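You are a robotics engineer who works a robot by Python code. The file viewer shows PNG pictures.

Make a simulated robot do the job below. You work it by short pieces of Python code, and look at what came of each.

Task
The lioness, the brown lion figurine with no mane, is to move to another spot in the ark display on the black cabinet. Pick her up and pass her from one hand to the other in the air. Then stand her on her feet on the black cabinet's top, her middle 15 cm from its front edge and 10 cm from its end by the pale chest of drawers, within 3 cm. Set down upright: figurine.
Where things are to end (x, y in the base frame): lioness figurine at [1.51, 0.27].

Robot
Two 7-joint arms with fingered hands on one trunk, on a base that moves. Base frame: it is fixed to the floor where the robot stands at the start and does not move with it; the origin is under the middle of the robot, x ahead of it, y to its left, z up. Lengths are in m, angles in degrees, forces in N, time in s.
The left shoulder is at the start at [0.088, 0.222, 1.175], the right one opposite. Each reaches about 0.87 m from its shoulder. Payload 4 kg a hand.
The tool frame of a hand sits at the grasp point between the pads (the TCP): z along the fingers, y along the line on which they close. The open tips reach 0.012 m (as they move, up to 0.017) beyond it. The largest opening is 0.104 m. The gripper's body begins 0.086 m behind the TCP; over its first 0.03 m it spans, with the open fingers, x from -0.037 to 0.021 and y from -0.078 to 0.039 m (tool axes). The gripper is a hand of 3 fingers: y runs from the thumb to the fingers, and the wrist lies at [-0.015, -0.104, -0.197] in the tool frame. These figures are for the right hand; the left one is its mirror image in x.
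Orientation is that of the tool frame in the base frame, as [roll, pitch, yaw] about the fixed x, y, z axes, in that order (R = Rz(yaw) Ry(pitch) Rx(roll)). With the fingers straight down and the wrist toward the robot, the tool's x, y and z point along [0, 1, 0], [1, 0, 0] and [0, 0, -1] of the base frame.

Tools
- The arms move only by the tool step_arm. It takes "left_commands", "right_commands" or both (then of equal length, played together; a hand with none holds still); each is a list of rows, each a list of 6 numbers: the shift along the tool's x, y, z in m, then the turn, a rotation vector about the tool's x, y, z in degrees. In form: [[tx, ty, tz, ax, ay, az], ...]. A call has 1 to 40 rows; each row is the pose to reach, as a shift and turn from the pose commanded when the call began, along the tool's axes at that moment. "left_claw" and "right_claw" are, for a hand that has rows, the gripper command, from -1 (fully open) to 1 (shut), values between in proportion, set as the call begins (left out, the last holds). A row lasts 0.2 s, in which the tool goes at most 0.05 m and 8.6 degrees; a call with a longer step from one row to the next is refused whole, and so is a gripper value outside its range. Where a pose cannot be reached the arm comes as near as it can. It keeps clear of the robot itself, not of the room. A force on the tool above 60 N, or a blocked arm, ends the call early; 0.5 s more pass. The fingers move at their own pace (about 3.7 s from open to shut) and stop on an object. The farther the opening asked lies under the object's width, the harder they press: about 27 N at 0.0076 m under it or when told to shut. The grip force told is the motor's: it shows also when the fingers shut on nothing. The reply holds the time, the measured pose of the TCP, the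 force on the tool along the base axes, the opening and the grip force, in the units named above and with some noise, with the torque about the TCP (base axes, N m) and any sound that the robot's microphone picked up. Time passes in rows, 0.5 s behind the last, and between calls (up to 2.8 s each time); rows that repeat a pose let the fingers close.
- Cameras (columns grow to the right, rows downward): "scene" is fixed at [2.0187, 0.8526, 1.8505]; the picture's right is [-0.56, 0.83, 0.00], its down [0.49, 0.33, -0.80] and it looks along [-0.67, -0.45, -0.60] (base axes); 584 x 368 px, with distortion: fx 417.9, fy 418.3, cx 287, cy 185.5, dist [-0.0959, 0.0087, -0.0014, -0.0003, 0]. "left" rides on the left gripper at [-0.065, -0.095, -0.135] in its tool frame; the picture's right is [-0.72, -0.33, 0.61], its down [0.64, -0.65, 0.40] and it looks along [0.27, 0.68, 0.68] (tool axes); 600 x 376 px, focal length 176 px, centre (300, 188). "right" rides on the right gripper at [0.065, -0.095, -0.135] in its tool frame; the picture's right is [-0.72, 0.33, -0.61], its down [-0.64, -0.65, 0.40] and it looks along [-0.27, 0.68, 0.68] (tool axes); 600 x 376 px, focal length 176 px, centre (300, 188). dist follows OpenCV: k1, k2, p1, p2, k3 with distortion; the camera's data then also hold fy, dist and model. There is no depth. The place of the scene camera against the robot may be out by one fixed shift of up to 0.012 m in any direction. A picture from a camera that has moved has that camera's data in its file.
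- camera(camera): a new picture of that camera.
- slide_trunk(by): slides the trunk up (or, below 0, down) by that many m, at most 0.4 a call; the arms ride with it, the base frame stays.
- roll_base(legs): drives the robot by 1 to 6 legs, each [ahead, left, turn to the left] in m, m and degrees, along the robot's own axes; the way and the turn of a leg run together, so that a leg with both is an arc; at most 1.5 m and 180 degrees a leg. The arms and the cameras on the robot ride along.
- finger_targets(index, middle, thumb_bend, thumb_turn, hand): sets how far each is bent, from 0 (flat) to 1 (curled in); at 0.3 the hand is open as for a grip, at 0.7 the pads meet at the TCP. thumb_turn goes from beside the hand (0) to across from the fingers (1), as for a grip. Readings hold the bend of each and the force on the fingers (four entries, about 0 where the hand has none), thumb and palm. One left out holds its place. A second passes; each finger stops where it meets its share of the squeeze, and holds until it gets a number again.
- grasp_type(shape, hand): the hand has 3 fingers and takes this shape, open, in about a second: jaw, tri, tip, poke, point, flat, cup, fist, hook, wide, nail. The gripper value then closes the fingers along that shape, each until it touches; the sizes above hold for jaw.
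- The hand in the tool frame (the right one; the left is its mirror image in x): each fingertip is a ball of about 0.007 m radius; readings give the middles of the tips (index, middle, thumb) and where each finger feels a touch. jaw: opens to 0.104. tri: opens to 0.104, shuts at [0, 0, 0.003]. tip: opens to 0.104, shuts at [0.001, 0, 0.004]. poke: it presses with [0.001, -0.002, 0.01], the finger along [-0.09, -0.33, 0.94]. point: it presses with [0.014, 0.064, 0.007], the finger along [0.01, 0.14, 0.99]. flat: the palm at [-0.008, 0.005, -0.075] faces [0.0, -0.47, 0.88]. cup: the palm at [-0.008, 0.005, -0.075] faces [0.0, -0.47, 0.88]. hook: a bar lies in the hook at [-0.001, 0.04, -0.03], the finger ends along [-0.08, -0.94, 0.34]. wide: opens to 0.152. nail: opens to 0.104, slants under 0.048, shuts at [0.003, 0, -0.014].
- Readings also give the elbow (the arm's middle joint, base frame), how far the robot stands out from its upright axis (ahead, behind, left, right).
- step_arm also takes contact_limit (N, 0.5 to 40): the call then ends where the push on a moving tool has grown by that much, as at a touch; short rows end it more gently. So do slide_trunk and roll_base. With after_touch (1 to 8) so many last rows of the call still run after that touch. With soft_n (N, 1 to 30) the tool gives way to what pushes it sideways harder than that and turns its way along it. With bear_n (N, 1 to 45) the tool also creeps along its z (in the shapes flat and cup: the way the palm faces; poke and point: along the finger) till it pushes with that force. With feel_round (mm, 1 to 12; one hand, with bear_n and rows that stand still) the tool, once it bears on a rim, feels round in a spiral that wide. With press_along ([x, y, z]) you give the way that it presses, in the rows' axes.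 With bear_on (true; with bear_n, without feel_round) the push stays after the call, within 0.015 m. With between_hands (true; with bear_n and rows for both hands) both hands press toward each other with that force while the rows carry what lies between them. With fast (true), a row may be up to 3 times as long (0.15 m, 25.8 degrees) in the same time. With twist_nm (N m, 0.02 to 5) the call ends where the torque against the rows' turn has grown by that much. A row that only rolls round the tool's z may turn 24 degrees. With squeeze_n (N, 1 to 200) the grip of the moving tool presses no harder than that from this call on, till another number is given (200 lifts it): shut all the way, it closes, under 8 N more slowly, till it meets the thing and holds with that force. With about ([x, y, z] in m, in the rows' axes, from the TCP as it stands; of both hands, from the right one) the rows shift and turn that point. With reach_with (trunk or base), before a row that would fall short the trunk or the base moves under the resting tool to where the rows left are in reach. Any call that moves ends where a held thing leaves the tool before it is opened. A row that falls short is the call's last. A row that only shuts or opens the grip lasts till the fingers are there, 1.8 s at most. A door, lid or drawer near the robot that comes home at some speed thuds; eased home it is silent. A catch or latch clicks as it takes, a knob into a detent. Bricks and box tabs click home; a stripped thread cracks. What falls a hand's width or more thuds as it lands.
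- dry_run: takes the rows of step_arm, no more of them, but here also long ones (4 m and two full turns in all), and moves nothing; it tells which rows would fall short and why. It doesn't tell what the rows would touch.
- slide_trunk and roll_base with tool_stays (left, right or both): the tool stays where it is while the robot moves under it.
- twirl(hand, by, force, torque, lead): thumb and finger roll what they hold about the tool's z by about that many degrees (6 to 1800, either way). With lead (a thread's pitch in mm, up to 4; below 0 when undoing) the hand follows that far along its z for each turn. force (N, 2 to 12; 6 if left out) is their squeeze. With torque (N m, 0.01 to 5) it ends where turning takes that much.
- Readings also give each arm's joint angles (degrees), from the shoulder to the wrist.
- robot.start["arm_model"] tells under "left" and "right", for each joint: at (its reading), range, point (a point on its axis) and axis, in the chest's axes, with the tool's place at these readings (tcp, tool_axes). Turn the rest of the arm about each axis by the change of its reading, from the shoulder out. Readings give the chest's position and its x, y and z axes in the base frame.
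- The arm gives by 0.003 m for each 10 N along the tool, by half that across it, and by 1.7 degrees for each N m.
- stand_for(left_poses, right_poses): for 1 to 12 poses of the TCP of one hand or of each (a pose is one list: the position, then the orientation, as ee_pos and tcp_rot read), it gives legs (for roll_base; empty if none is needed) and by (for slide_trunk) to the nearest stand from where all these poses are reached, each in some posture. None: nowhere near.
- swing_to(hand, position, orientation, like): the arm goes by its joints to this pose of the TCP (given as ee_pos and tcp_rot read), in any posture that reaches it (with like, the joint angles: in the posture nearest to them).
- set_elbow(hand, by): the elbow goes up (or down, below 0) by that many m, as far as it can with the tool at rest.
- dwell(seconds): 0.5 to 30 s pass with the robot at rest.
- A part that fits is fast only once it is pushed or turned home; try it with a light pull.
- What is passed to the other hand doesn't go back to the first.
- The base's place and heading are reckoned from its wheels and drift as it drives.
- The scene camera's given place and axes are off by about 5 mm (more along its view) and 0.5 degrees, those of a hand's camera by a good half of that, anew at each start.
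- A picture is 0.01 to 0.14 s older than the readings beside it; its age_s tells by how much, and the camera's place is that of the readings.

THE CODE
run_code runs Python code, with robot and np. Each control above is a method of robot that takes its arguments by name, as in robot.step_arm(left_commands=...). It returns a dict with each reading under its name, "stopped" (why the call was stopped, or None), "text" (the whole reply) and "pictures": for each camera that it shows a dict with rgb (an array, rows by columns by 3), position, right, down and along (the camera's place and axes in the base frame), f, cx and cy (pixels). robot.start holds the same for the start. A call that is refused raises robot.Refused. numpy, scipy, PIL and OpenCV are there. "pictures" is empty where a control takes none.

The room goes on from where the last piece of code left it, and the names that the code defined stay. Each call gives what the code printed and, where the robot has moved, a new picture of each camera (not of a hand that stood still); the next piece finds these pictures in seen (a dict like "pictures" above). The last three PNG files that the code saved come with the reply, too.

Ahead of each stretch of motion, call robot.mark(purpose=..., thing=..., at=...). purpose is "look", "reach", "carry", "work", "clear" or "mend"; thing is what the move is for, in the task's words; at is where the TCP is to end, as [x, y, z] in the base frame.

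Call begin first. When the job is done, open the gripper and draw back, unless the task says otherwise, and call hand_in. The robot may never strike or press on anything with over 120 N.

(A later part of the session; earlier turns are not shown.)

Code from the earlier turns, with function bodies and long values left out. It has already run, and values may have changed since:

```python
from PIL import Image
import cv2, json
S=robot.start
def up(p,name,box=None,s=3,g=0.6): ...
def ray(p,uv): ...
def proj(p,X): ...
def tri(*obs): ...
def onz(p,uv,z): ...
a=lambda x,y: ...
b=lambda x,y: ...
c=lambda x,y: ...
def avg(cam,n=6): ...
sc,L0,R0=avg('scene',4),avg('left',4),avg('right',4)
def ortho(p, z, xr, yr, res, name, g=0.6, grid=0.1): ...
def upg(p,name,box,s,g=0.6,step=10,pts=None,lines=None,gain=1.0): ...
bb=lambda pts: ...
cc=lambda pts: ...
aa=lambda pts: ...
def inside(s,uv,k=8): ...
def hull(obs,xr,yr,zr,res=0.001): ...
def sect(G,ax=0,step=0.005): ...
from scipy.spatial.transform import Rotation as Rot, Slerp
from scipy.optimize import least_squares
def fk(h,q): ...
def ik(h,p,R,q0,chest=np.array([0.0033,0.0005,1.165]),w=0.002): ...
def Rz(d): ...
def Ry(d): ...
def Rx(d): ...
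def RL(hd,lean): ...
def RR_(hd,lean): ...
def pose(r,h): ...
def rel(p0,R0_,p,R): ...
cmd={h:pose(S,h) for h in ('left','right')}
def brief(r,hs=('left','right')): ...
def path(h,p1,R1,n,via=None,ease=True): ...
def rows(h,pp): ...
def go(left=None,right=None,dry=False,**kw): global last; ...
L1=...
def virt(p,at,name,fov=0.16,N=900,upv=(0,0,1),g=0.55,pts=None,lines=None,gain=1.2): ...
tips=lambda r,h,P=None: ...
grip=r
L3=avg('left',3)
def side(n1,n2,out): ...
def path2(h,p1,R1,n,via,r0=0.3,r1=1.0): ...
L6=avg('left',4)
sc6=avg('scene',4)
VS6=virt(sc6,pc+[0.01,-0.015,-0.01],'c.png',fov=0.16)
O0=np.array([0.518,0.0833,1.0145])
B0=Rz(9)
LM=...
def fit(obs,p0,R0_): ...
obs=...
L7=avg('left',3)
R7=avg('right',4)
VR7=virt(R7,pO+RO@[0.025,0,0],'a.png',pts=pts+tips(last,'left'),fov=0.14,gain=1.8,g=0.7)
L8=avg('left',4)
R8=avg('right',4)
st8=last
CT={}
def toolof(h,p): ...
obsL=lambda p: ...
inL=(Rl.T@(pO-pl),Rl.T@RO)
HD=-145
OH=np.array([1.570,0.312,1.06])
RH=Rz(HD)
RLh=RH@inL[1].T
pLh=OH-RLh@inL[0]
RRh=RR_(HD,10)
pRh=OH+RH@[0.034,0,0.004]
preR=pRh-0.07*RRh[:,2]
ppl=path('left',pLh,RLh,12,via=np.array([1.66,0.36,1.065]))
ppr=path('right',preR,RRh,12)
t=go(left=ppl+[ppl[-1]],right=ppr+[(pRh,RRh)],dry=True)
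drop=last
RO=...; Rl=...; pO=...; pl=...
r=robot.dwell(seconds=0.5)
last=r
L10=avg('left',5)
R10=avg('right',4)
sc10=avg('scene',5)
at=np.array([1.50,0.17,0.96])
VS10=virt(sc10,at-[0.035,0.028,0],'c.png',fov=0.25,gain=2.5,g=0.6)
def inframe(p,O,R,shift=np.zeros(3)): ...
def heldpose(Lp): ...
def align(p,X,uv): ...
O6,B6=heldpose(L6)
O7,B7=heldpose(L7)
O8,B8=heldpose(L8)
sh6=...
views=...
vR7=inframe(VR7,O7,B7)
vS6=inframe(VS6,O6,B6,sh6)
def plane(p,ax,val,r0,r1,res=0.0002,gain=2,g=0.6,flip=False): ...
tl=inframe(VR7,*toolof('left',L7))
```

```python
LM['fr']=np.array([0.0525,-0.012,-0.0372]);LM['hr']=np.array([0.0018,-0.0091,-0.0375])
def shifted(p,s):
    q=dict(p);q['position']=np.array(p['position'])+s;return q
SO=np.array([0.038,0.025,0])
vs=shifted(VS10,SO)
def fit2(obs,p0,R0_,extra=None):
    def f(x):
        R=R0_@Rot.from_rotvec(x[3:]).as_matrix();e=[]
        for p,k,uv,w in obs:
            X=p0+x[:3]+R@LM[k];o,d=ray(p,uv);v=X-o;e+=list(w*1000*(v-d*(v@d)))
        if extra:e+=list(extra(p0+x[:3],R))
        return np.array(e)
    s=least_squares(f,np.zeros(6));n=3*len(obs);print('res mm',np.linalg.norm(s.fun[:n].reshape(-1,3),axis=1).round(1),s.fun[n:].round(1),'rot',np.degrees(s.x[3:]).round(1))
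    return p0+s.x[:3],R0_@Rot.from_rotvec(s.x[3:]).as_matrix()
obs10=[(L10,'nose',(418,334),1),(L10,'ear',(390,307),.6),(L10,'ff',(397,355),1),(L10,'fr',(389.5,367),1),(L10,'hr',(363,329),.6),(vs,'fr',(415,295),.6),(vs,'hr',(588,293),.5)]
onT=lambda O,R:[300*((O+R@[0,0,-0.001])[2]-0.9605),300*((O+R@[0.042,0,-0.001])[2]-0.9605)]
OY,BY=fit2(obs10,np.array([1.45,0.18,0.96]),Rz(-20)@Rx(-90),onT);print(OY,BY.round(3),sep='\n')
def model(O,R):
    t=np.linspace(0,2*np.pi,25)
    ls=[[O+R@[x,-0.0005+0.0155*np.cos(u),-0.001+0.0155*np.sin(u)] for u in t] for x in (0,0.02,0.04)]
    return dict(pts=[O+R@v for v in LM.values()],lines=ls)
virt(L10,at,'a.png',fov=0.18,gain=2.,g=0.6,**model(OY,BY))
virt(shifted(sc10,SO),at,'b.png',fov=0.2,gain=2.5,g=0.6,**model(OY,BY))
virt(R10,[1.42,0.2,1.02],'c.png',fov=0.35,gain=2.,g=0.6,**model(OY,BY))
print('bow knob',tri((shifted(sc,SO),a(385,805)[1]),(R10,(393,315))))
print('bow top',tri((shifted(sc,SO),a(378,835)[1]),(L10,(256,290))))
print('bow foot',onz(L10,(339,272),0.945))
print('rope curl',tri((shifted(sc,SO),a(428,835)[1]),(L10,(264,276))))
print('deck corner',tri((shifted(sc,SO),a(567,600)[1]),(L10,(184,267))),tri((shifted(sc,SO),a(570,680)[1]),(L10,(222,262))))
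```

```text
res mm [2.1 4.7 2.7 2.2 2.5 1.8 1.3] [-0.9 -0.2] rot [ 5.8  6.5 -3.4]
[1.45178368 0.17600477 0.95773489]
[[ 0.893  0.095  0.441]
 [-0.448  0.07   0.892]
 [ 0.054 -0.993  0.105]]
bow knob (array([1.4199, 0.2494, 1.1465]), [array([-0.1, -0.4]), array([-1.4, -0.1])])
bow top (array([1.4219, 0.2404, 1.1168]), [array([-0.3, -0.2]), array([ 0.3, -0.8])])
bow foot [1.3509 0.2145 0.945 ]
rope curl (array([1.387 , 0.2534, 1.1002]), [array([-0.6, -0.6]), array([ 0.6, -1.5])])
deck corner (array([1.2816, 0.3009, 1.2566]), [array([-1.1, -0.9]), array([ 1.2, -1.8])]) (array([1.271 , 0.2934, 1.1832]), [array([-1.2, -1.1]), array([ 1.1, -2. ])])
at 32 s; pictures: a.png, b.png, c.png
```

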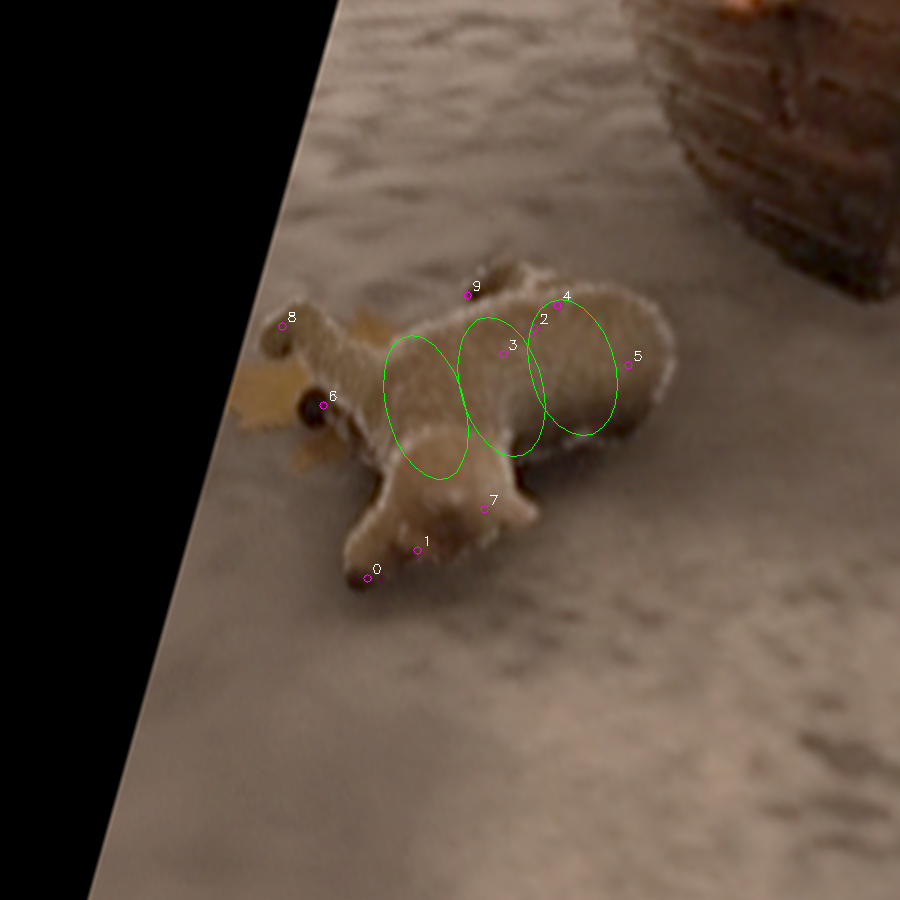

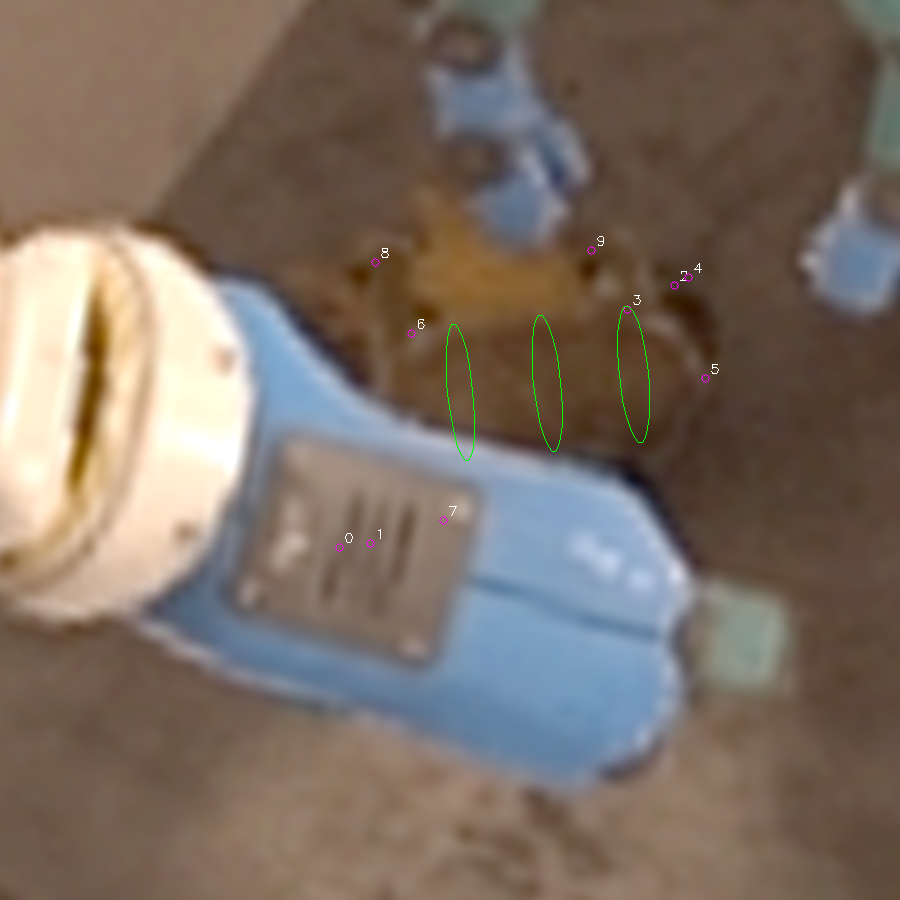

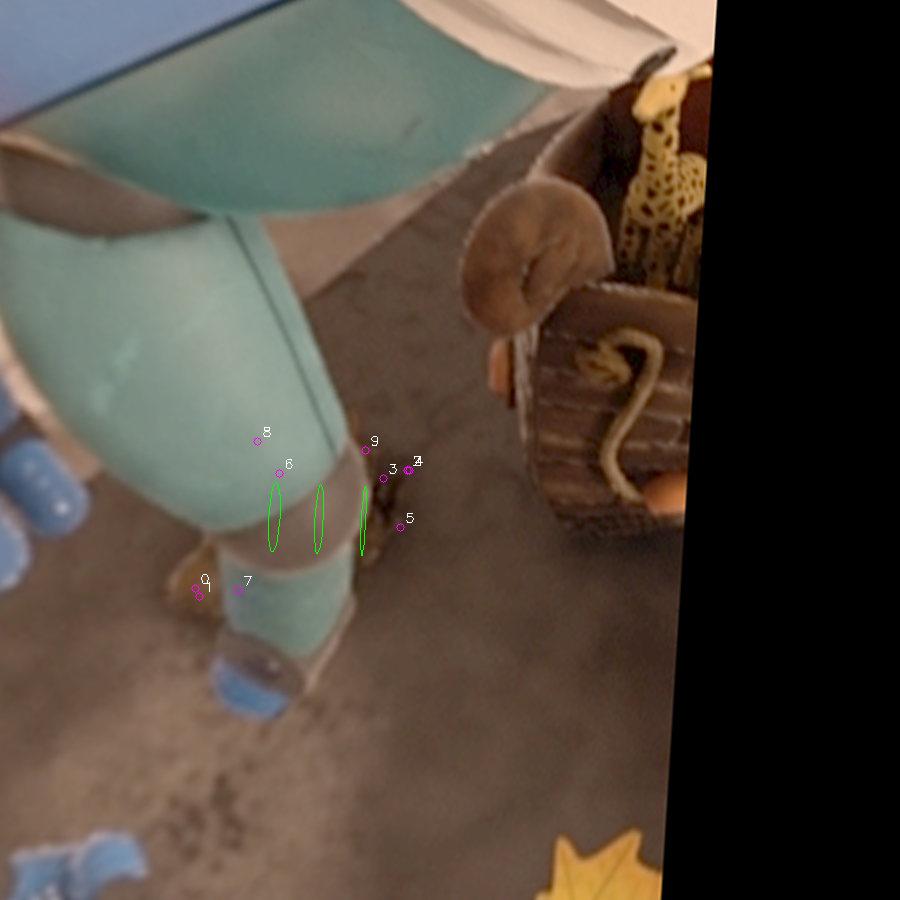

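```python
def hand_sph(h,op=0.029):
    d=(op-0.027)/2;S_=[]
    def cap(a_,b_,r0,r1,n=6):
        for t in np.linspace(0,1,n):S_.append(np.r_[np.array(a_)*(1-t)+np.array(b_)*t,r0*(1-t)+r1*t])
    for x,xb in ((-0.006,-0.008),(0.011,0.014)):
        cap([x,0.020+d,0.004],[x,0.0335+.8*d,-0.0065],.0075,.0088,5)
        cap([x,0.0335+.8*d,-0.0065],[(x+xb)/2,0.046+.4*d,-0.032],.0088,.0098)
        cap([(x+xb)/2,0.046+.4*d,-0.032],[xb,0.028,-0.075],.0098,.014)
        cap([xb,0.028,-0.075],[xb+.008,-0.045,-0.125],.016,.024)
    cap([0,-0.021-d,0.003],[0,-0.029-.8*d,-0.0175],.0085,.011)
    cap([0,-0.029-.8*d,-0.0175],[-0.002,-0.035-.4*d,-0.047],.0105,.0125)
    cap([-0.002,-0.035-.4*d,-0.047],[-0.004,-0.035,-0.09],.014,.02)
    cap([0.015,-0.06,-0.138],[0.015,-0.104,-0.197],.036,.052)
    cap([-0.065,-0.098,-0.138],[-0.02,-0.085,-0.155],.024,.018,3)
    S_=np.array(S_)
    if h=='right':S_[:,0]*=-1
    return S_
def W(S_,P):return np.c_[P[0]+S_[:,:3]@P[1].T,S_[:,3]]
def gap(A,B,full=False):
    D=np.linalg.norm(A[:,None,:3]-B[None,:,:3],axis=2)-A[:,None,3]-B[None,:,3]
    return (D.min().round(4),np.unravel_index(D.argmin(),D.shape)) if full else round(float(D.min()),4)
ARK=[[1.42,0.247,1.146,0.027]]
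for t in np.linspace(0,1,8):
    e=np.array([1.352,0.215,0.95])*(1-t)+np.array([1.422,0.242,1.117])*t+[0.012*np.sin(np.pi*t),0,0]
    for back,rad in ((0.012,0.014),(0.045,0.04),(0.09,0.07),(0.16,0.09)):ARK.append(np.r_[e-back*np.array([0.96,0.28,0])-[0,0,0.6*rad*t],rad])
for z in (1.18,1.22,1.25):
    for t in np.linspace(0,0.4,14):ARK.append([1.282-0.96*t,0.301-0.28*t,z,0.02])
    for t in np.linspace(0,0.18,7):ARK.append([1.282+0.28*t,0.301-0.96*t,z,0.02])
for x,y in ((1.33,0.36),(1.27,0.345),(1.18,0.335),(1.12,0.325)):ARK.append([x,y,0.99,0.045])
ARK=np.array(ARK)
# grips in the lioness frame
def gL(x,lean,dy=-0.002):return np.array([x,dy,-0.001]),Rx(90)@Ry(lean)@np.diag([1,-1,-1.])
def gR(x,lean,roll=0,dz=0.002):
    R=Rx(roll)@Ry(lean)@np.diag([1,-1,-1.]);return np.array([x,-0.0005,-0.001])+Rx(roll)@[0,0,dz],R
print(gL(0.02,20)[1].round(2))
for ll in (20,25):
  for lr in (-25,-35,-45):
    for roll in (-15,0,15):
        print(ll,lr,roll,[ (x,gap(W(hand_sph('left'),gL(0.020,ll)),W(hand_sph('right'),gR(x,lr,roll)))) for x in (0.008,0.012,0.016)])
def comp(A,B):return A[0]+A[1]@B[0],A[1]@B[1]
def inv(A):return -A[1].T@A[0],A[1].T
CH=(np.array(last['chest position']),np.array(last['chest axes']).T)
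def ikw(h,P,q0):
    p,R=comp(inv(CH),P);q,e=ik(h,p,R,np.array(q0,float),chest=np.zeros(3));return q,e,CH[0]+fk(h,q)[2]@CH[1].T
ql,e,_=ikw('left',(np.array([1.47,0.166,0.962]),RL(-26.6,22)),[60,35,-30,60,70,-70,20]);print('pick',ql.round(),e)
for hd in (-25,-10):
  for ro in (30,45):
    for pos in ([1.535,0.27,1.06],[1.535,0.31,1.06]):
        B=Rz(hd)@Rx(-90+ro);O=np.array(pos)-B@[0.02,0,0]
        q1,e1,_=ikw('left',comp((O,B),gL(0.02,22)),ql)
        PR=comp((O,B),gR(0.012,-35))
        q2,e2,j=ikw('right',PR,[40,50,-45,120,-70,40,-80]);q3,e3,_=ikw('right',(PR[0]-0.05*PR[1][:,2],PR[1]),q2)
        print(hd,ro,pos,q1.round(),round(e1,2),q2.round(),round(e2,2),q3.round(),round(e3,2),j[3].round(2))
```

```text
[[ 0.94  0.   -0.34]
 [ 0.34 -0.    0.94]
 [-0.   -1.   -0.  ]]
20 -25 -15 [(0.008, 0.0017), (0.012, -0.0018), (0.016, -0.0053)]
20 -25 0 [(0.008, 0.0069), (0.012, 0.0036), (0.016, 0.0)]
20 -25 15 [(0.008, 0.0083), (0.012, 0.0063), (0.016, 0.0049)]
20 -35 -15 [(0.008, 0.0031), (0.012, 0.0), (0.016, -0.0033)]
20 -35 0 [(0.008, 0.0091), (0.012, 0.0061), (0.016, 0.0032)]
20 -35 15 [(0.008, 0.0081), (0.012, 0.0063), (0.016, 0.005)]
20 -45 -15 [(0.008, 0.0034), (0.012, 0.001), (0.016, -0.0017)]
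20 -45 0 [(0.008, 0.0093), (0.012, 0.0077), (0.016, 0.0052)]
20 -45 15 [(0.008, 0.0066), (0.012, 0.0049), (0.016, 0.0039)]
25 -25 -15 [(0.008, 0.0036), (0.012, 0.0002), (0.016, -0.0031)]
25 -25 0 [(0.008, 0.0093), (0.012, 0.006), (0.016, 0.0029)]
25 -25 15 [(0.008, 0.0083), (0.012, 0.0063), (0.016, 0.0049)]
25 -35 -15 [(0.008, 0.0043), (0.012, 0.0017), (0.016, -0.0012)]
25 -35 0 [(0.008, 0.0105), (0.012, 0.0081), (0.016, 0.0053)]
25 -35 15 [(0.008, 0.0078), (0.012, 0.0059), (0.016, 0.0046)]
25 -45 -15 [(0.008, 0.0043), (0.012, 0.0021), (0.016, -0.0002)]
25 -45 0 [(0.008, 0.0097), (0.012, 0.0084), (0.016, 0.0069)]
25 -45 15 [(0.008, 0.0062), (0.012, 0.0045), (0.016, 0.0035)]
pick [ 74.   8. -40.  48.  62. -60.  20.] 0.0006965228608145973
-25 30 [1.535, 0.27, 1.06] [ 82.  15. -38.  56.  75. -98.  36.] 0.0 [   5.   -0.   -5.  127. -164.   29. -172.] 5.38 [  -0.   -0.   -5.  137. -164.   35. -172.] 5.32 [1.38 0.73 0.85]
-25 30 [1.535, 0.31, 1.06] [  78.   19.  -39.   70.   77. -100.   45.] 0.0 [  -2.    0.   -7.  134. -164.   30. -172.] 5.6 [  -7.    0.   -7.  144. -164.   35. -172.] 5.5 [1.38 0.77 0.84]
-25 45 [1.535, 0.27, 1.06] [  99.    1.  -35.   11.   73. -104.   19.] 0.14 [ 133.   29. -147.  131. -164.   86.    8.] 0.61 [ 139.   34. -147.  140. -164.   89.    7.] 0.58 [1.41 0.53 1.4 ]
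-25 45 [1.535, 0.31, 1.06] [  85.   11.  -38.   48.   79. -109.   39.] 0.0 [ 135.   28. -147.  138. -164.   92.   11.] 0.13 [ 141.   28. -147.  144. -159.   94.   13.] 1.66 [1.41 0.53 1.41]
-10 30 [1.535, 0.27, 1.06] [ 79.  18. -38.  65.  72. -97.  55.] 0.0 [   7.    2.   -7.  127. -164.   32. -172.] 0.56 [   3.    1.   -5.  137. -164.   38. -172.] 0.11 [1.38 0.72 0.85]
-10 30 [1.535, 0.31, 1.06] [ 75.  21. -38.  78.  73. -99.  62.] 0.0 [   1.    2.   -9.  134. -164.   33. -172.] 0.84 [  -4.    2.   -7.  143. -164.   39. -172.] 0.32 [1.37 0.76 0.84]
-10 45 [1.535, 0.27, 1.06] [  87.   10.  -36.   40.   75. -105.   47.] 0.0 [  13.   -7.    1.  129. -164.   56. -172.] 1.01 [  13.   -8.    4.  138. -164.   65. -172.] 0.62 [1.42 0.69 0.86]
-10 45 [1.535, 0.31, 1.06] [  80.   15.  -38.   59.   80. -107.   58.] 0.0 [   7.   -8.   -2.  137. -164.   58. -172.] 1.21 [   8.   -9.    1.  144. -164.   66. -172.] 0.97 [1.43 0.72 0.85]
at 32 s; pictures: none, as the robot has not moved
```

```python
def gR(x,lean,roll=0,dz=0.002):
    R=Rx(roll)@Ry(lean)@np.diag([-1,1,-1.]);return np.array([x,-0.0005,-0.001])+Rx(roll)@[0,0,dz],R
for ll in (20,25):
  for lr in (-20,-28,-35):
    for roll in (-15,0,15):
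        print(ll,lr,roll,[ (x,gap(W(hand_sph('left'),gL(0.020,ll)),W(hand_sph('right'),gR(x,lr,roll))),gap(W(hand_sph('left'),gL(0.020,ll)),W(hand_sph('right',0.05),gR(x,lr,roll)))) for x in (0.010,0.014,0.018)])
def follow(h,P0,P1,q,n=10):
    Rs=Slerp([0,1],Rot.from_matrix([P0[1],P1[1]]))(np.linspace(0,1,n+1)[1:]).as_matrix();em=0
    for i,R in enumerate(Rs):
        q,e,j=ikw(h,(P0[0]+(P1[0]-P0[0])*(i+1)/n,R),q);em=max(em,e)
    return q,round(em,2),j
cmd['left']=toolof('left',L10);cmd['right']=toolof('right',R10)
for hd in (-25,0,25):
  for ro in (0,25):
    pos=[1.53,0.29,1.04]
    B=Rz(hd)@Rx(-90+ro);O=np.array(pos)-B@[0.02,0,0]
    PL=comp((O,B),gL(0.02,22));q1,e1,_=ikw('left',PL,ql)
    PR=comp((O,B),gR(0.014,-28))
    q2,e2,j=follow('right',cmd['right'],PR,drop['right_joint angles'])
    print(hd,ro,q1.round(),round(e1,2),q2.round(),e2,j[3].round(2),'ark',gap(W(hand_sph('left'),PL),ARK),gap(W(hand_sph('right',.05),PR),ARK),'low',(W(hand_sph('right',.05),PR)[:,2]-hand_sph('right')[:,3]).min().round(3),'turn',np.degrees(Rot.from_matrix(cmd['right'][1].T@PR[1]).magnitude()).round())
    for hp in (90,135,180,215):
        PP=comp((np.array([1.542,0.292,0.985])-Rz(hp)@[0.027,0,0],Rz(hp)),gR(0.014,-28))
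        q3,e3,j=follow('right',PR,PP,q2);print('     place',hp,q3.round(),e3,j[3].round(2),gap(W(hand_sph('right',.06),PP),ARK),np.degrees(Rot.from_matrix(PP[1].T@PR[1]).magnitude()).round())
```

```text
20 -20 -15 [(0.01, 0.0012, 0.0034), (0.014, -0.0026, -0.0004), (0.018, -0.0062, -0.0043)]
20 -20 0 [(0.01, 0.0054, 0.0077), (0.014, 0.0022, 0.0045), (0.018, -0.0011, 0.0009)]
20 -20 15 [(0.01, -0.004, -0.004), (0.014, -0.0064, -0.0064), (0.018, -0.0087, -0.0087)]
20 -28 -15 [(0.01, 0.0032, 0.0052), (0.014, -0.0003, 0.0017), (0.018, -0.0038, -0.0019)]
20 -28 0 [(0.01, 0.0076, 0.0101), (0.014, 0.0045, 0.0067), (0.018, 0.0013, 0.0036)]
20 -28 15 [(0.01, 0.0064, 0.0093), (0.014, 0.0061, 0.0061), (0.018, 0.003, 0.003)]
20 -35 -15 [(0.01, 0.0045, 0.0065), (0.014, 0.0013, 0.0033), (0.018, -0.002, -0.0002)]
20 -35 0 [(0.01, 0.0093, 0.0121), (0.014, 0.0064, 0.0088), (0.018, 0.0033, 0.0056)]
20 -35 15 [(0.01, 0.0053, 0.0133), (0.014, 0.0061, 0.0139), (0.018, 0.0075, 0.0134)]
25 -20 -15 [(0.01, 0.0025, 0.0054), (0.014, -0.0011, 0.0017), (0.018, -0.0047, -0.0018)]
25 -20 0 [(0.01, 0.0068, 0.01), (0.014, 0.0037, 0.0067), (0.018, 0.0007, 0.0034)]
25 -20 15 [(0.01, 0.0054, 0.0054), (0.014, 0.0025, 0.0025), (0.018, -0.0003, -0.0003)]
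25 -28 -15 [(0.01, 0.0043, 0.0072), (0.014, 0.0009, 0.0036), (0.018, -0.0024, 0.0002)]
25 -28 0 [(0.01, 0.009, 0.0124), (0.014, 0.0058, 0.009), (0.018, 0.0028, 0.0058)]
25 -28 15 [(0.01, 0.0065, 0.0142), (0.014, 0.0074, 0.0149), (0.018, 0.0086, 0.0131)]
25 -35 -15 [(0.01, 0.0056, 0.0084), (0.014, 0.0025, 0.0051), (0.018, -0.0007, 0.0018)]
25 -35 0 [(0.01, 0.0102, 0.0141), (0.014, 0.0076, 0.011), (0.018, 0.0047, 0.0078)]
25 -35 15 [(0.01, 0.0054, 0.0134), (0.014, 0.0063, 0.014), (0.018, 0.0077, 0.0149)]
-25 0 [ 63.  25. -36.  96.  58. -80.  45.] 0.0 [ 152.    6. -147.  132. -147.   47. -172.] 4.79 [1.55 0.62 1.43] ark 0.0779 0.0997 low 0.98 turn 164.0
     place 90 [ 165.  -23. -147.   99. -164.  -51. -172.] 34.14 [1.67 0.71 1.35] 0.0827 135.0
     place 135 [ 166.  -23. -147.   97. -164.  -55. -172.] 44.08 [1.67 0.71 1.35] 0.1018 166.0
     place 180 [ 130.   25. -128.  101.  -94.   62.  -92.] 1.22 [1.43 0.52 1.39] 0.1371 162.0
     place 215 [ 127.   41. -127.  117. -124.   48. -103.] 2.05 [1.34 0.52 1.39] 0.1317 139.0
-25 25 [ 76.  19. -39.  70.  73. -94.  42.] 0.0 [ 145.   32. -147.  128. -164.   23. -172.] 6.39 [1.4  0.58 1.45] ark 0.0744 0.0866 low 0.995 turn 151.0
     place 90 [ 165.  -23. -147.   99. -164.  -51. -172.] 34.14 [1.67 0.71 1.35] 0.0827 126.0
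     place 135 [ 166.  -23. -147.   97. -164.  -55. -172.] 44.08 [1.67 0.71 1.35] 0.1018 163.0
     place 180 [ 130.   25. -128.  101.  -94.   62.  -92.] 3.06 [1.43 0.52 1.39] 0.1371 159.0
     place 215 [ 125.   42. -125.  118. -124.   49. -104.] 3.81 [1.33 0.52 1.38] 0.1317 130.0
0 0 [ 60.  19. -36. 103.  36. -94.  70.] 0.0 [  33.   44.  -27.  132. -145.   79.   36.] 0.0 [1.19 0.59 0.99] ark 0.0921 0.0858 low 0.98 turn 178.0
     place 90 [ 106.    9. -125.   36.  -54.  115.  -66.] 0.01 [1.48 0.47 1.24] 0.0827 120.0
     place 135 [  97.   23.  -88.   71. -105.  115.  -81.] 0.0 [1.4  0.45 1.22] 0.1018 149.0
     place 180 [  87.   36.  -78.  102. -129.  104. -108.] 0.0 [1.32 0.45 1.2 ] 0.1371 180.0
     place 215 [  41.   15.  -21.  116. -164.  106.  172.] 3.04 [1.34 0.54 0.95] 0.1317 155.0
0 25 [ 72.  20. -38.  82.  63. -97.  71.] 0.0 [ 152.   23. -147.  128. -164.   19. -172.] 10.9 [1.46 0.61 1.46] ark 0.0911 0.0388 low 0.995 turn 171.0
     place 90 [ 165.  -23. -147.   99. -164.  -51. -172.] 34.14 [1.67 0.71 1.35] 0.0827 107.0
     place 135 [ 166.  -23. -147.   97. -164.  -55. -172.] 44.08 [1.67 0.71 1.35] 0.1018 142.0
     place 180 [ 170.  -23. -144.  103. -164.  -44. -172.] 55.95 [1.67 0.73 1.35] 0.1371 180.0
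     place 215 [ 122.   44. -121.  118. -125.   52. -107.] 7.19 [1.32 0.51 1.37] 0.1317 151.0
25 0 [  61.   10.  -37.  102.   18. -110.   89.] 0.0 [  43.   68.  -39.  123. -107.   46.    9.] 0.0 [1.12 0.6  1.1 ] ark 0.0983 0.033 low 0.98 turn 160.0
     place 90 [ 106.    9. -125.   36.  -54.  115.  -66.] 0.01 [1.48 0.47 1.24] 0.0827 107.0
     place 135 [  97.   23.  -88.   71. -105.  115.  -81.] 0.0 [1.4  0.45 1.22] 0.1018 132.0
     place 180 [  93.   37.  -85.  102. -124.  100. -104.] 0.0 [1.32 0.46 1.23] 0.1371 162.0
     place 215 [  41.   15.  -21.  116. -164.  106.  172.] 3.04 [1.34 0.54 0.95] 0.1317 173.0
25 25 [  67.   15.  -33.   89.   48. -107.   96.] 0.0 [ 62.  65. -48. 111. -85.  69.  11.] 0.0 [1.15 0.55 1.15] ark 0.0823 -0.0086 low 0.995 turn 168.0
     place 90 [ 106.    9. -125.   36.  -54.  115.  -66.] 0.0 [1.48 0.47 1.24] 0.0827 89.0
     place 135 [  97.   23.  -88.   71. -105.  115.  -81.] 0.0 [1.4  0.45 1.22] 0.1018 122.0
     place 180 [  96.   37.  -88.  102. -121.   97. -103.] 0.0 [1.33 0.46 1.24] 0.1371 159.0
     place 215 [  41.   15.  -21.  116. -164.  106.  172.] 3.04 [1.34 0.54 0.95] 0.1317 172.0
at 32 s; pictures: none, as the robot has not moved
```

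```python
def fkw(h,q):
    p,R,j=fk(h,q);return comp(CH,(p,Rot.from_matrix(R).as_matrix())),CH[0]+j@CH[1].T
def ease(n,k=0.6):
    t=np.arange(1,n+1)/n;return (1-k)*t+k*(3*t*t-2*t**3)
def jpath(h,q0,q1,P1,n,via=None):
    # orientation follows the joints, the position a smooth curve
    s=ease(n);p0=cmd[h][0];via=(p0+P1[0])/2 if via is None else np.array(via);out=[]
    e0=Rot.from_matrix(fkw(h,q0)[0][1].T@cmd[h][1]).as_rotvec();e1=Rot.from_matrix(fkw(h,q1)[0][1].T@P1[1]).as_rotvec()
    for u in s:
        R=fkw(h,np.array(q0)*(1-u)+np.array(q1)*u)[0][1]@Rot.from_rotvec(e0*(1-u)+e1*u).as_matrix()
        out.append(((1-u)**2*p0+2*u*(1-u)*via+u*u*P1[0],R))
    return out
def steps(h,pp):
    pp=[cmd[h]]+list(pp);return max(np.linalg.norm(b_[0]-a_[0]) for a_,b_ in zip(pp,pp[1:])).round(3),max(np.degrees(Rot.from_matrix(a_[1].T@b_[1]).magnitude()) for a_,b_ in zip(pp,pp[1:])).round(1)
def check(ppl,ppr,ql,qr,ol=0.05,or_=0.05,every=2):
    for i,(A,B) in enumerate(zip(ppl,ppr)):
        ql,e1,jl=ikw('left',A,ql);qr,e2,jr=ikw('right',B,qr)
        SL=W(hand_sph('left',ol),A);SR=W(hand_sph('right',or_),B)
        fa=np.array([np.r_[jr[3]*t+jr[5]*(1-t),0.055] for t in np.linspace(0,1,8)])
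        if i%every==0 or i==len(ppl)-1:print(i,'LR',gap(SL,SR),'Lark',gap(SL,ARK),'Rark',gap(SR,ARK),'arm',gap(fa,ARK),'low',(SL[:,2]-SL[:,3]).min().round(3),(SR[:,2]-SR[:,3]).min().round(3),ql.round(),round(e1,1),qr.round(),round(e2,1))
hdY=np.degrees(np.arctan2(BY[1,0],BY[0,0]))
Ppick=(OY+BY@[0.0195,0,-0.001],RL(hdY,22));Ppick[0][2]=0.963
Ppre=(Ppick[0]-0.055*Ppick[1][:,2],Ppick[1])
BH=Rz(12)@Rx(-80);OH=np.array([1.545,0.295,1.04])-BH@[0.02,0,0]
PRh=comp((OH,BH),gR(0.015,-30,6));Pwait=(PRh[0]-0.085*PRh[1][:,2],PRh[1])
qw,e,j=ikw('right',Pwait,[40,60,-35,130,-120,55,20]);print(Pwait[0],qw.round(),e,j[[3,5]].round(2))
qp,e,j=ikw('left',Ppre,ql);print(Ppre[0],qp.round(),e)
n=30
ppr=jpath('right',drop['right_joint angles'],qw,Pwait,n,via=[1.49,0.375,1.14])
ppl=jpath('left',drop['left_joint angles'],qp,Ppre,n,via=[1.56,0.18,1.06])
print(steps('left',ppl),steps('right',ppr))
check(ppl,ppr,drop['left_joint angles'],drop['right_joint angles'])
PLh=comp((OH,BH),comp(inv((OY,BY)),Ppick))
t=go(left=ppl+[Ppick,Ppre,PLh,PLh],right=ppr+[Pwait,Pwait,Pwait,PRh],dry=True)
print(gap(W(hand_sph('left',.05),Ppick),ARK))
```

```text
[1.48364913 0.35517075 1.06116029] [ 40.  74. -26. 135. -99.  67.  29.] 0.00042814242010610405 [[1.1  0.63 1.13]
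 [1.37 0.48 1.21]]
[1.48716715 0.1571508  1.01399511] [ 78.  10. -37.  48.  64. -65.  19.] 0.0001170219079158538
(np.float64(0.008), np.float64(5.9)) (np.float64(0.006), np.float64(7.6))
0 LR 0.0499 Lark 0.1345 Rark 0.0659 arm 0.0513 low 1.047 1.118 [  63.   30.  -33.   83.  109.  -85. -107.] 0.0 [  76.   60.  -46.  101.  -91.   74. -149.] 0.0
2 LR 0.0353 Lark 0.126 Rark 0.0581 arm 0.0507 low 1.047 1.117 [  64.   30.  -33.   81.  108.  -84. -102.] 0.0 [  75.   62.  -45.  103.  -90.   74. -142.] 0.0
4 LR 0.0278 Lark 0.1133 Rark 0.0467 arm 0.0515 low 1.045 1.115 [ 66.  29. -35.  78. 107. -83. -95.] 0.0 [  73.   64.  -44.  106.  -89.   73. -133.] 0.0
6 LR 0.007 Lark 0.0968 Rark 0.0319 arm 0.0552 low 1.043 1.112 [ 68.  29. -36.  75. 105. -81. -88.] 0.0 [  71.   67.  -43.  108.  -88.   72. -121.] 0.0
8 LR 0.0046 Lark 0.0806 Rark 0.0182 arm 0.0569 low 1.04 1.107 [ 71.  28. -37.  71. 103. -79. -79.] 0.0 [  69.   70.  -42.  112.  -87.   71. -108.] 0.0
10 LR 0.0191 Lark 0.0697 Rark 0.0141 arm 0.0617 low 1.038 1.1 [ 73.  26. -39.  66. 102. -77. -70.] 0.0 [ 66.  73. -40. 115. -86.  69. -94.] 0.0
12 LR 0.0453 Lark 0.0675 Rark 0.0193 arm 0.0667 low 1.034 1.092 [ 75.  25. -41.  62.  99. -74. -60.] 0.0 [ 63.  77. -40. 119. -86.  66. -79.] 0.0
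14 LR 0.0796 Lark 0.0665 Rark 0.0293 arm 0.0731 low 1.031 1.08 [ 77.  23. -42.  58.  97. -72. -49.] 0.0 [ 60.  80. -39. 123. -85.  64. -64.] 0.0
16 LR 0.1147 Lark 0.0702 Rark 0.0484 arm 0.0824 low 1.027 1.068 [ 79.  22. -44.  54.  95. -70. -38.] 0.0 [ 57.  82. -39. 126. -86.  61. -48.] 0.0
18 LR 0.1153 Lark 0.0738 Rark 0.0704 arm 0.0929 low 1.023 1.057 [ 80.  20. -46.  51.  92. -67. -28.] 0.0 [ 55.  84. -39. 129. -86.  59. -33.] 0.0
20 LR 0.1059 Lark 0.0797 Rark 0.0699 arm 0.1028 low 1.019 1.044 [ 81.  19. -47.  49.  90. -65. -17.] 0.0 [ 54.  85. -39. 131. -88.  57. -17.] 0.0
22 LR 0.0996 Lark 0.0833 Rark 0.0623 arm 0.1105 low 1.015 1.034 [ 82.  18. -49.  48.  87. -62.  -6.] 0.0 [ 53.  86. -40. 133. -90.  56.  -3.] 0.0
24 LR 0.096 Lark 0.0852 Rark 0.06 arm 0.1158 low 1.011 1.025 [ 82.  17. -50.  47.  84. -61.   4.] 0.0 [ 52.  85. -40. 134. -92.  56.  10.] 0.0
26 LR 0.0944 Lark 0.07 Rark 0.0608 arm 0.1193 low 1.005 1.018 [ 83.  16. -52.  47.  82. -59.  12.] 0.0 [ 52.  84. -41. 135. -93.  56.  20.] 0.0
28 LR 0.094 Lark 0.0586 Rark 0.0629 arm 0.1213 low 1.0 1.012 [ 83.  16. -53.  48.  80. -58.  19.] 0.0 [ 52.  84. -41. 135. -95.  56.  28.] 0.0
29 LR 0.094 Lark 0.0544 Rark 0.0633 arm 0.122 low 0.999 1.009 [ 83.  15. -53.  48.  79. -58.  22.] 0.0 [ 52.  83. -41. 135. -95.  56.  31.] 0.0
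every row is in reach
left fingertips at the last pose, as now bent (base frame): [[1.54, 0.289, 1.042], [1.555, 0.294, 1.036], [1.545, 0.299, 1.042]]
right fingertips at the last pose, as now bent (base frame): [[1.538, 0.298, 1.01], [1.55, 0.31, 1.012], [1.545, 0.286, 1.072]]
0.04
at 32 s; pictures: scene
```

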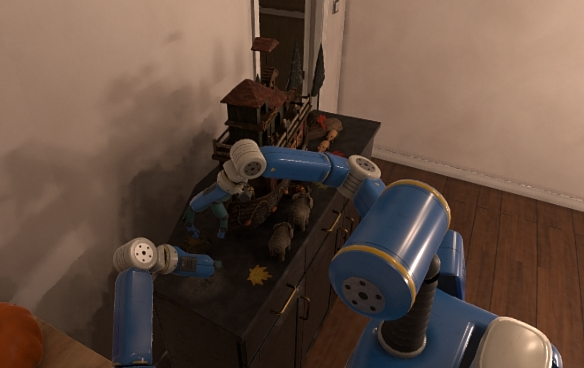

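```python
SLm,SRm=hand_sph('left',.05),hand_sph('right',.05)
n=30;res=[]
PRs=[]
for vx in (1.50,1.53,1.56):
  for vy in (0.42,0.46):
    for vz in (1.10,1.15):
        pp=jpath('right',drop['right_joint angles'],qw,Pwait,n,via=[vx,vy,vz]);SS=[W(SRm,P) for P in pp]
        PRs.append(((vx,vy,vz),pp,SS,min(gap(s,ARK) for s in SS)))
for d in (0,5):
  for v in ([1.60,0.20,1.05],[1.63,0.22,1.04],[1.62,0.16,1.05]):
    pl_=[cmd['left']]*d+jpath('left',drop['left_joint angles'],qp,Ppre,n-d,via=v);SS=[W(SLm,P) for P in pl_]
    for vr,pp,SR,ga in PRs:
        g=min(gap(x,y) for x,y in zip(SS[1::2],SR[1::2]));res.append((min(g,ga),g,ga,d,v,vr))
for x in sorted(res,reverse=True)[:12]:print(x)
```

```text
(0.0293, 0.0293, 0.0432, 5, [1.63, 0.22, 1.04], (1.5, 0.46, 1.15))
(0.0288, 0.0288, 0.0321, 5, [1.63, 0.22, 1.04], (1.5, 0.42, 1.15))
(0.0268, 0.0268, 0.0432, 5, [1.62, 0.16, 1.05], (1.5, 0.46, 1.15))
(0.0255, 0.0255, 0.0321, 5, [1.62, 0.16, 1.05], (1.5, 0.42, 1.15))
(0.024, 0.024, 0.0432, 5, [1.6, 0.2, 1.05], (1.5, 0.46, 1.15))
(0.0239, 0.0239, 0.0432, 0, [1.63, 0.22, 1.04], (1.5, 0.46, 1.15))
(0.0223, 0.0223, 0.0321, 0, [1.63, 0.22, 1.04], (1.5, 0.42, 1.15))
(0.0214, 0.0214, 0.0321, 5, [1.6, 0.2, 1.05], (1.5, 0.42, 1.15))
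(0.0202, 0.0202, 0.0496, 5, [1.63, 0.22, 1.04], (1.53, 0.46, 1.15))
(0.0198, 0.0198, 0.0496, 5, [1.62, 0.16, 1.05], (1.53, 0.46, 1.15))
(0.0194, 0.0194, 0.0388, 5, [1.63, 0.22, 1.04], (1.53, 0.42, 1.15))
(0.019, 0.019, 0.037, 5, [1.63, 0.22, 1.04], (1.5, 0.46, 1.1))
at 32 s; pictures: none, as the robot has not moved
```

```python
n=30
ppr=jpath('right',drop['right_joint angles'],qw,Pwait,n)
t=np.arange(1,n+1)/n;u=1-(1-t)**2.6*(1+1.6*t)
p0=cmd['right'][0];via=np.array([1.515,0.43,1.15])
ppr=[((1-k)**2*p0+2*k*(1-k)*via+k*k*Pwait[0],R) for k,(p,R) in zip(u,ppr)]
ppl=[cmd['left']]*3+jpath('left',drop['left_joint angles'],qp,Ppre,n-3,via=[1.59,0.20,1.05])
print(steps('left',ppl),steps('right',ppr))
check(ppl,ppr,drop['left_joint angles'],drop['right_joint angles'],every=3)
g=min(min(gap(W(SLm,A),W(SRm,B)),gap(W(SRm,B),ARK)) for A,B in zip(ppl,ppr));print(g)
t=go(left=ppl,right=ppr,dry=True)
def look(tag):
    global LL,RR,SC
    LL=avg('left',5);RR=avg('right',5);SC=avg('scene',5);PICS[tag]=(LL,RR,SC,last)
PICS={}
if g>0.032 and 'every row is in reach' in t and steps('left',ppl)[1]<8.5:
    robot.mark(purpose='mend',thing='lioness figurine',at=Ppick[0].tolist())
    r=go(left=ppl,right=ppr,left_claw=0.0)
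    look('pre')
    m=model(OY,BY);m['pts']=m['pts']+tips(r,'left',Ppick);cY=OY+BY@[0.025,0,0]
    VL=virt(LL,cY,'a.png',fov=0.15,gain=2.,g=0.6,**m)
    VR=virt(RR,cY,'b.png',fov=0.15,gain=2.,g=0.6,**m)
    VS=virt(shifted(SC,SO),cY,'c.png',fov=0.25,gain=2.5,g=0.6,**m)
```

```text
(np.float64(0.009), np.float64(6.6)) (np.float64(0.011), np.float64(7.6))
0 LR 0.0509 Lark 0.1377 Rark 0.0682 arm 0.0556 low 1.046 1.119 [  63.   30.  -32.   84.  109.  -86. -109.] 0.0 [  76.   61.  -45.  103.  -91.   75. -148.] 0.0
3 LR 0.0401 Lark 0.1353 Rark 0.0632 arm 0.0694 low 1.046 1.119 [  63.   30.  -33.   83.  109.  -85. -107.] 0.0 [  73.   65.  -43.  110.  -89.   74. -134.] 0.0
6 LR 0.0165 Lark 0.1233 Rark 0.0532 arm 0.0852 low 1.044 1.112 [ 65.  30. -34.  80. 107. -83. -97.] 0.0 [  70.   71.  -41.  117.  -88.   72. -116.] 0.0
9 LR 0.0293 Lark 0.102 Rark 0.0514 arm 0.0948 low 1.039 1.1 [ 68.  30. -36.  76. 105. -80. -84.] 0.0 [ 65.  76. -39. 123. -86.  68. -96.] 0.0
12 LR 0.0587 Lark 0.0836 Rark 0.0558 arm 0.0988 low 1.033 1.082 [ 71.  28. -39.  70. 102. -77. -68.] 0.0 [ 60.  81. -38. 128. -86.  64. -75.] 0.0
15 LR 0.1028 Lark 0.0794 Rark 0.0693 arm 0.1031 low 1.027 1.059 [ 74.  26. -41.  64.  98. -73. -50.] 0.0 [ 55.  85. -38. 131. -87.  59. -53.] 0.0
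18 LR 0.1414 Lark 0.0814 Rark 0.0659 arm 0.1085 low 1.021 1.038 [ 77.  24. -44.  59.  93. -69. -32.] 0.0 [ 52.  86. -39. 133. -89.  56. -30.] 0.0
21 LR 0.1182 Lark 0.0864 Rark 0.0537 arm 0.1121 low 1.015 1.021 [ 79.  21. -47.  54.  89. -65. -14.] 0.0 [ 51.  86. -40. 134. -92.  55.  -9.] 0.0
24 LR 0.1031 Lark 0.0895 Rark 0.052 arm 0.1159 low 1.01 1.013 [ 81.  18. -49.  51.  84. -61.   2.] 0.0 [ 50.  85. -40. 135. -94.  55.  10.] 0.0
27 LR 0.0959 Lark 0.0672 Rark 0.0586 arm 0.1197 low 1.002 1.01 [ 82.  16. -51.  49.  80. -59.  16.] 0.0 [ 51.  83. -40. 135. -95.  56.  24.] 0.0
29 LR 0.094 Lark 0.0544 Rark 0.0633 arm 0.122 low 0.999 1.009 [ 82.  15. -52.  48.  78. -58.  22.] 0.0 [ 51.  83. -40. 135. -96.  56.  31.] 0.0
0.016
every row is in reach
left fingertips at the last pose, as now bent (base frame): [[1.48, 0.158, 1.012], [1.495, 0.151, 1.007], [1.49, 0.162, 1.011]]
right fingertips at the last pose, as now bent (base frame): [[1.482, 0.359, 1.03], [1.494, 0.371, 1.032], [1.489, 0.346, 1.092]]
at 32 s; pictures: scene
```

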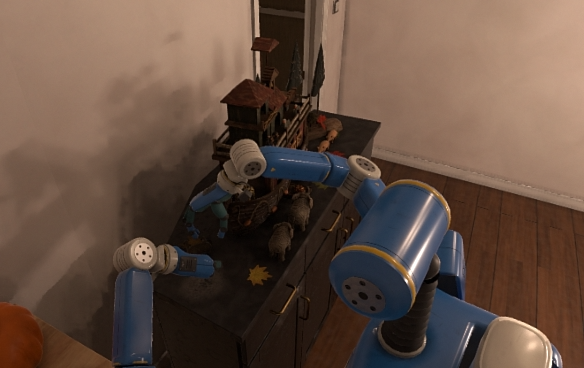

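```python
def mk(h,q0,q1,P1,via,lead):
    pp=jpath(h,q0,q1,P1,n);t=np.arange(1,n+1)/n;u=lead*(1-(1-t)**2.6*(1+1.6*t))+(1-lead)*ease(n)
    p0=cmd[h][0];via=np.array(via)
    return [((1-k)**2*p0+2*k*(1-k)*via+k*k*P1[0],R) for k,(p,R) in zip(u,pp)]
res=[];PRs=[]
for v in ([1.50,0.44,1.19],[1.49,0.45,1.2],[1.50,0.46,1.16]):
    for ld in (0,0.5,1):
        pp=mk('right',drop['right_joint angles'],qw,Pwait,v,ld);SS=[W(SRm,P) for P in pp];PRs.append((v,ld,pp,SS,min(gap(s,ARK) for s in SS)))
for v in ([1.60,0.19,1.03],[1.63,0.2,1.03]):
    for ld in (0.5,1):
        pl_=mk('left',drop['left_joint angles'],qp,Ppre,v,ld);SS=[W(SLm,P) for P in pl_];gl=min(gap(s,ARK) for s in SS)
        for vr,lr,pp,SR,ga in PRs:
            g=min(gap(x,y) for x,y in zip(SS,SR));res.append((min(g,ga,gl),g,ga,gl,v,ld,vr,lr,pl_,pp))
res.sort(key=lambda x:-x[0])
for x in res[:6]:print(x[:8])
g,ppl,ppr=res[0][0],res[0][8],res[0][9]
t=go(left=ppl,right=ppr,dry=True)
if g>0.032 and 'every row is in reach' in t:
    robot.mark(purpose='mend',thing='lioness figurine',at=Ppick[0].tolist())
    r=go(left=ppl,right=ppr,left_claw=0.0)
    look('pre')
    m=model(OY,BY);m['pts']=m['pts']+tips(r,'left',Ppick);cY=OY+BY@[0.025,0,0]
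    VL=virt(LL,cY,'a.png',fov=0.15,gain=2.,g=0.6,**m)
    VR=virt(RR,cY,'b.png',fov=0.15,gain=2.,g=0.6,**m)
    VS=virt(shifted(SC,SO),cY,'c.png',fov=0.25,gain=2.5,g=0.6,**m)
```

```text
(0.0398, 0.0398, 0.0525, 0.0544, [1.63, 0.2, 1.03], 1, [1.49, 0.45, 1.2], 1)
(0.0387, 0.0387, 0.0525, 0.0544, [1.63, 0.2, 1.03], 0.5, [1.49, 0.45, 1.2], 1)
(0.0386, 0.0386, 0.0528, 0.0544, [1.63, 0.2, 1.03], 1, [1.49, 0.45, 1.2], 0.5)
(0.037, 0.037, 0.0528, 0.0544, [1.63, 0.2, 1.03], 0.5, [1.49, 0.45, 1.2], 0.5)
(0.0367, 0.0367, 0.0524, 0.0544, [1.63, 0.2, 1.03], 1, [1.5, 0.44, 1.19], 1)
(0.0359, 0.0359, 0.0524, 0.0544, [1.63, 0.2, 1.03], 0.5, [1.5, 0.44, 1.19], 1)
every row is in reach
left fingertips at the last pose, as now bent (base frame): [[1.48, 0.158, 1.012], [1.495, 0.151, 1.007], [1.49, 0.162, 1.011]]
right fingertips at the last pose, as now bent (base frame): [[1.482, 0.359, 1.03], [1.494, 0.371, 1.032], [1.489, 0.346, 1.092]]
left err [ 2.00e-04 -1.80e-03 -8.00e-04 -2.11e-01  3.00e-01 -2.68e-02]
right err [-0.0035  0.0008 -0.0014  0.1917  0.2981  0.1543]
t 39.7 stopped None base [1.6016, 0.8656, -88.3] chest [1.601, 0.8624, 1.1647]
{'left_ee_pos': [1.4884, 0.1586, 1.0147], 'left_tcp_rot': [179.8, 21.7, -26.6], 'left_contact_force': [0.6, 0.1, 0.1], 'left_moment': [0.0, -0.02, 0.0], 'left_opening': 0.0516, 'left_finger_force': 0.0, 'left_shape': 'jaw', 'left_bend': [0.5, 0.5, 0.5, 1.0], 'left_finger forces': [0.0, 0.1, 0.1, 0.0, 0.0, 0.0], 'left_fingertips': [[-0.0058, 0.0324, 0.0048], [0.0114, 0.034, 0.0046], [0.0, -0.0348, 0.003]], 'left_joint angles': [82.7, 16.9, -54.9, 50.5, 79.7, -57.0, 23.7], 'left_elbow': [1.8167, 0.4615, 1.1502]}
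{'right_ee_pos': [1.4853, 0.3587, 1.0612], 'right_tcp_rot': [-103.8, 8.0, -139.3], 'right_contact_force': [0.6, -0.5, 0.3], 'right_moment': [0.0, 0.03, 0.01], 'right_opening': 0.0488, 'right_finger_force': 0.1, 'right_shape': 'jaw', 'right_bend': [0.51, 0.51, 0.5, 1.0], 'right_finger forces': [0.0, 0.1, 0.0, 0.1, 0.0, 0.0], 'right_fingertips': [[0.0061, 0.0312, 0.0038], [-0.01, 0.0314, 0.0037], [0.0002, -0.032, 0.0033]], 'right_joint angles': [52.4, 84.2, -41.6, 136.5, -95.3, 55.3, 32.2], 'right_elbow': [1.0918, 0.6358, 1.1888]}
{"left joints allow a turn about the tool's z of": [30.0, -60.0], "right joints allow a turn about the tool's z of": [230.0, -30.0], 'trunk travel left (down, up)': [-0.58, 0.36], 'stands out': [0.778, 0.335, 0.309, 0.583]}
at 40 s; pictures: scene, right, left, a.png, b.png, c.png
```

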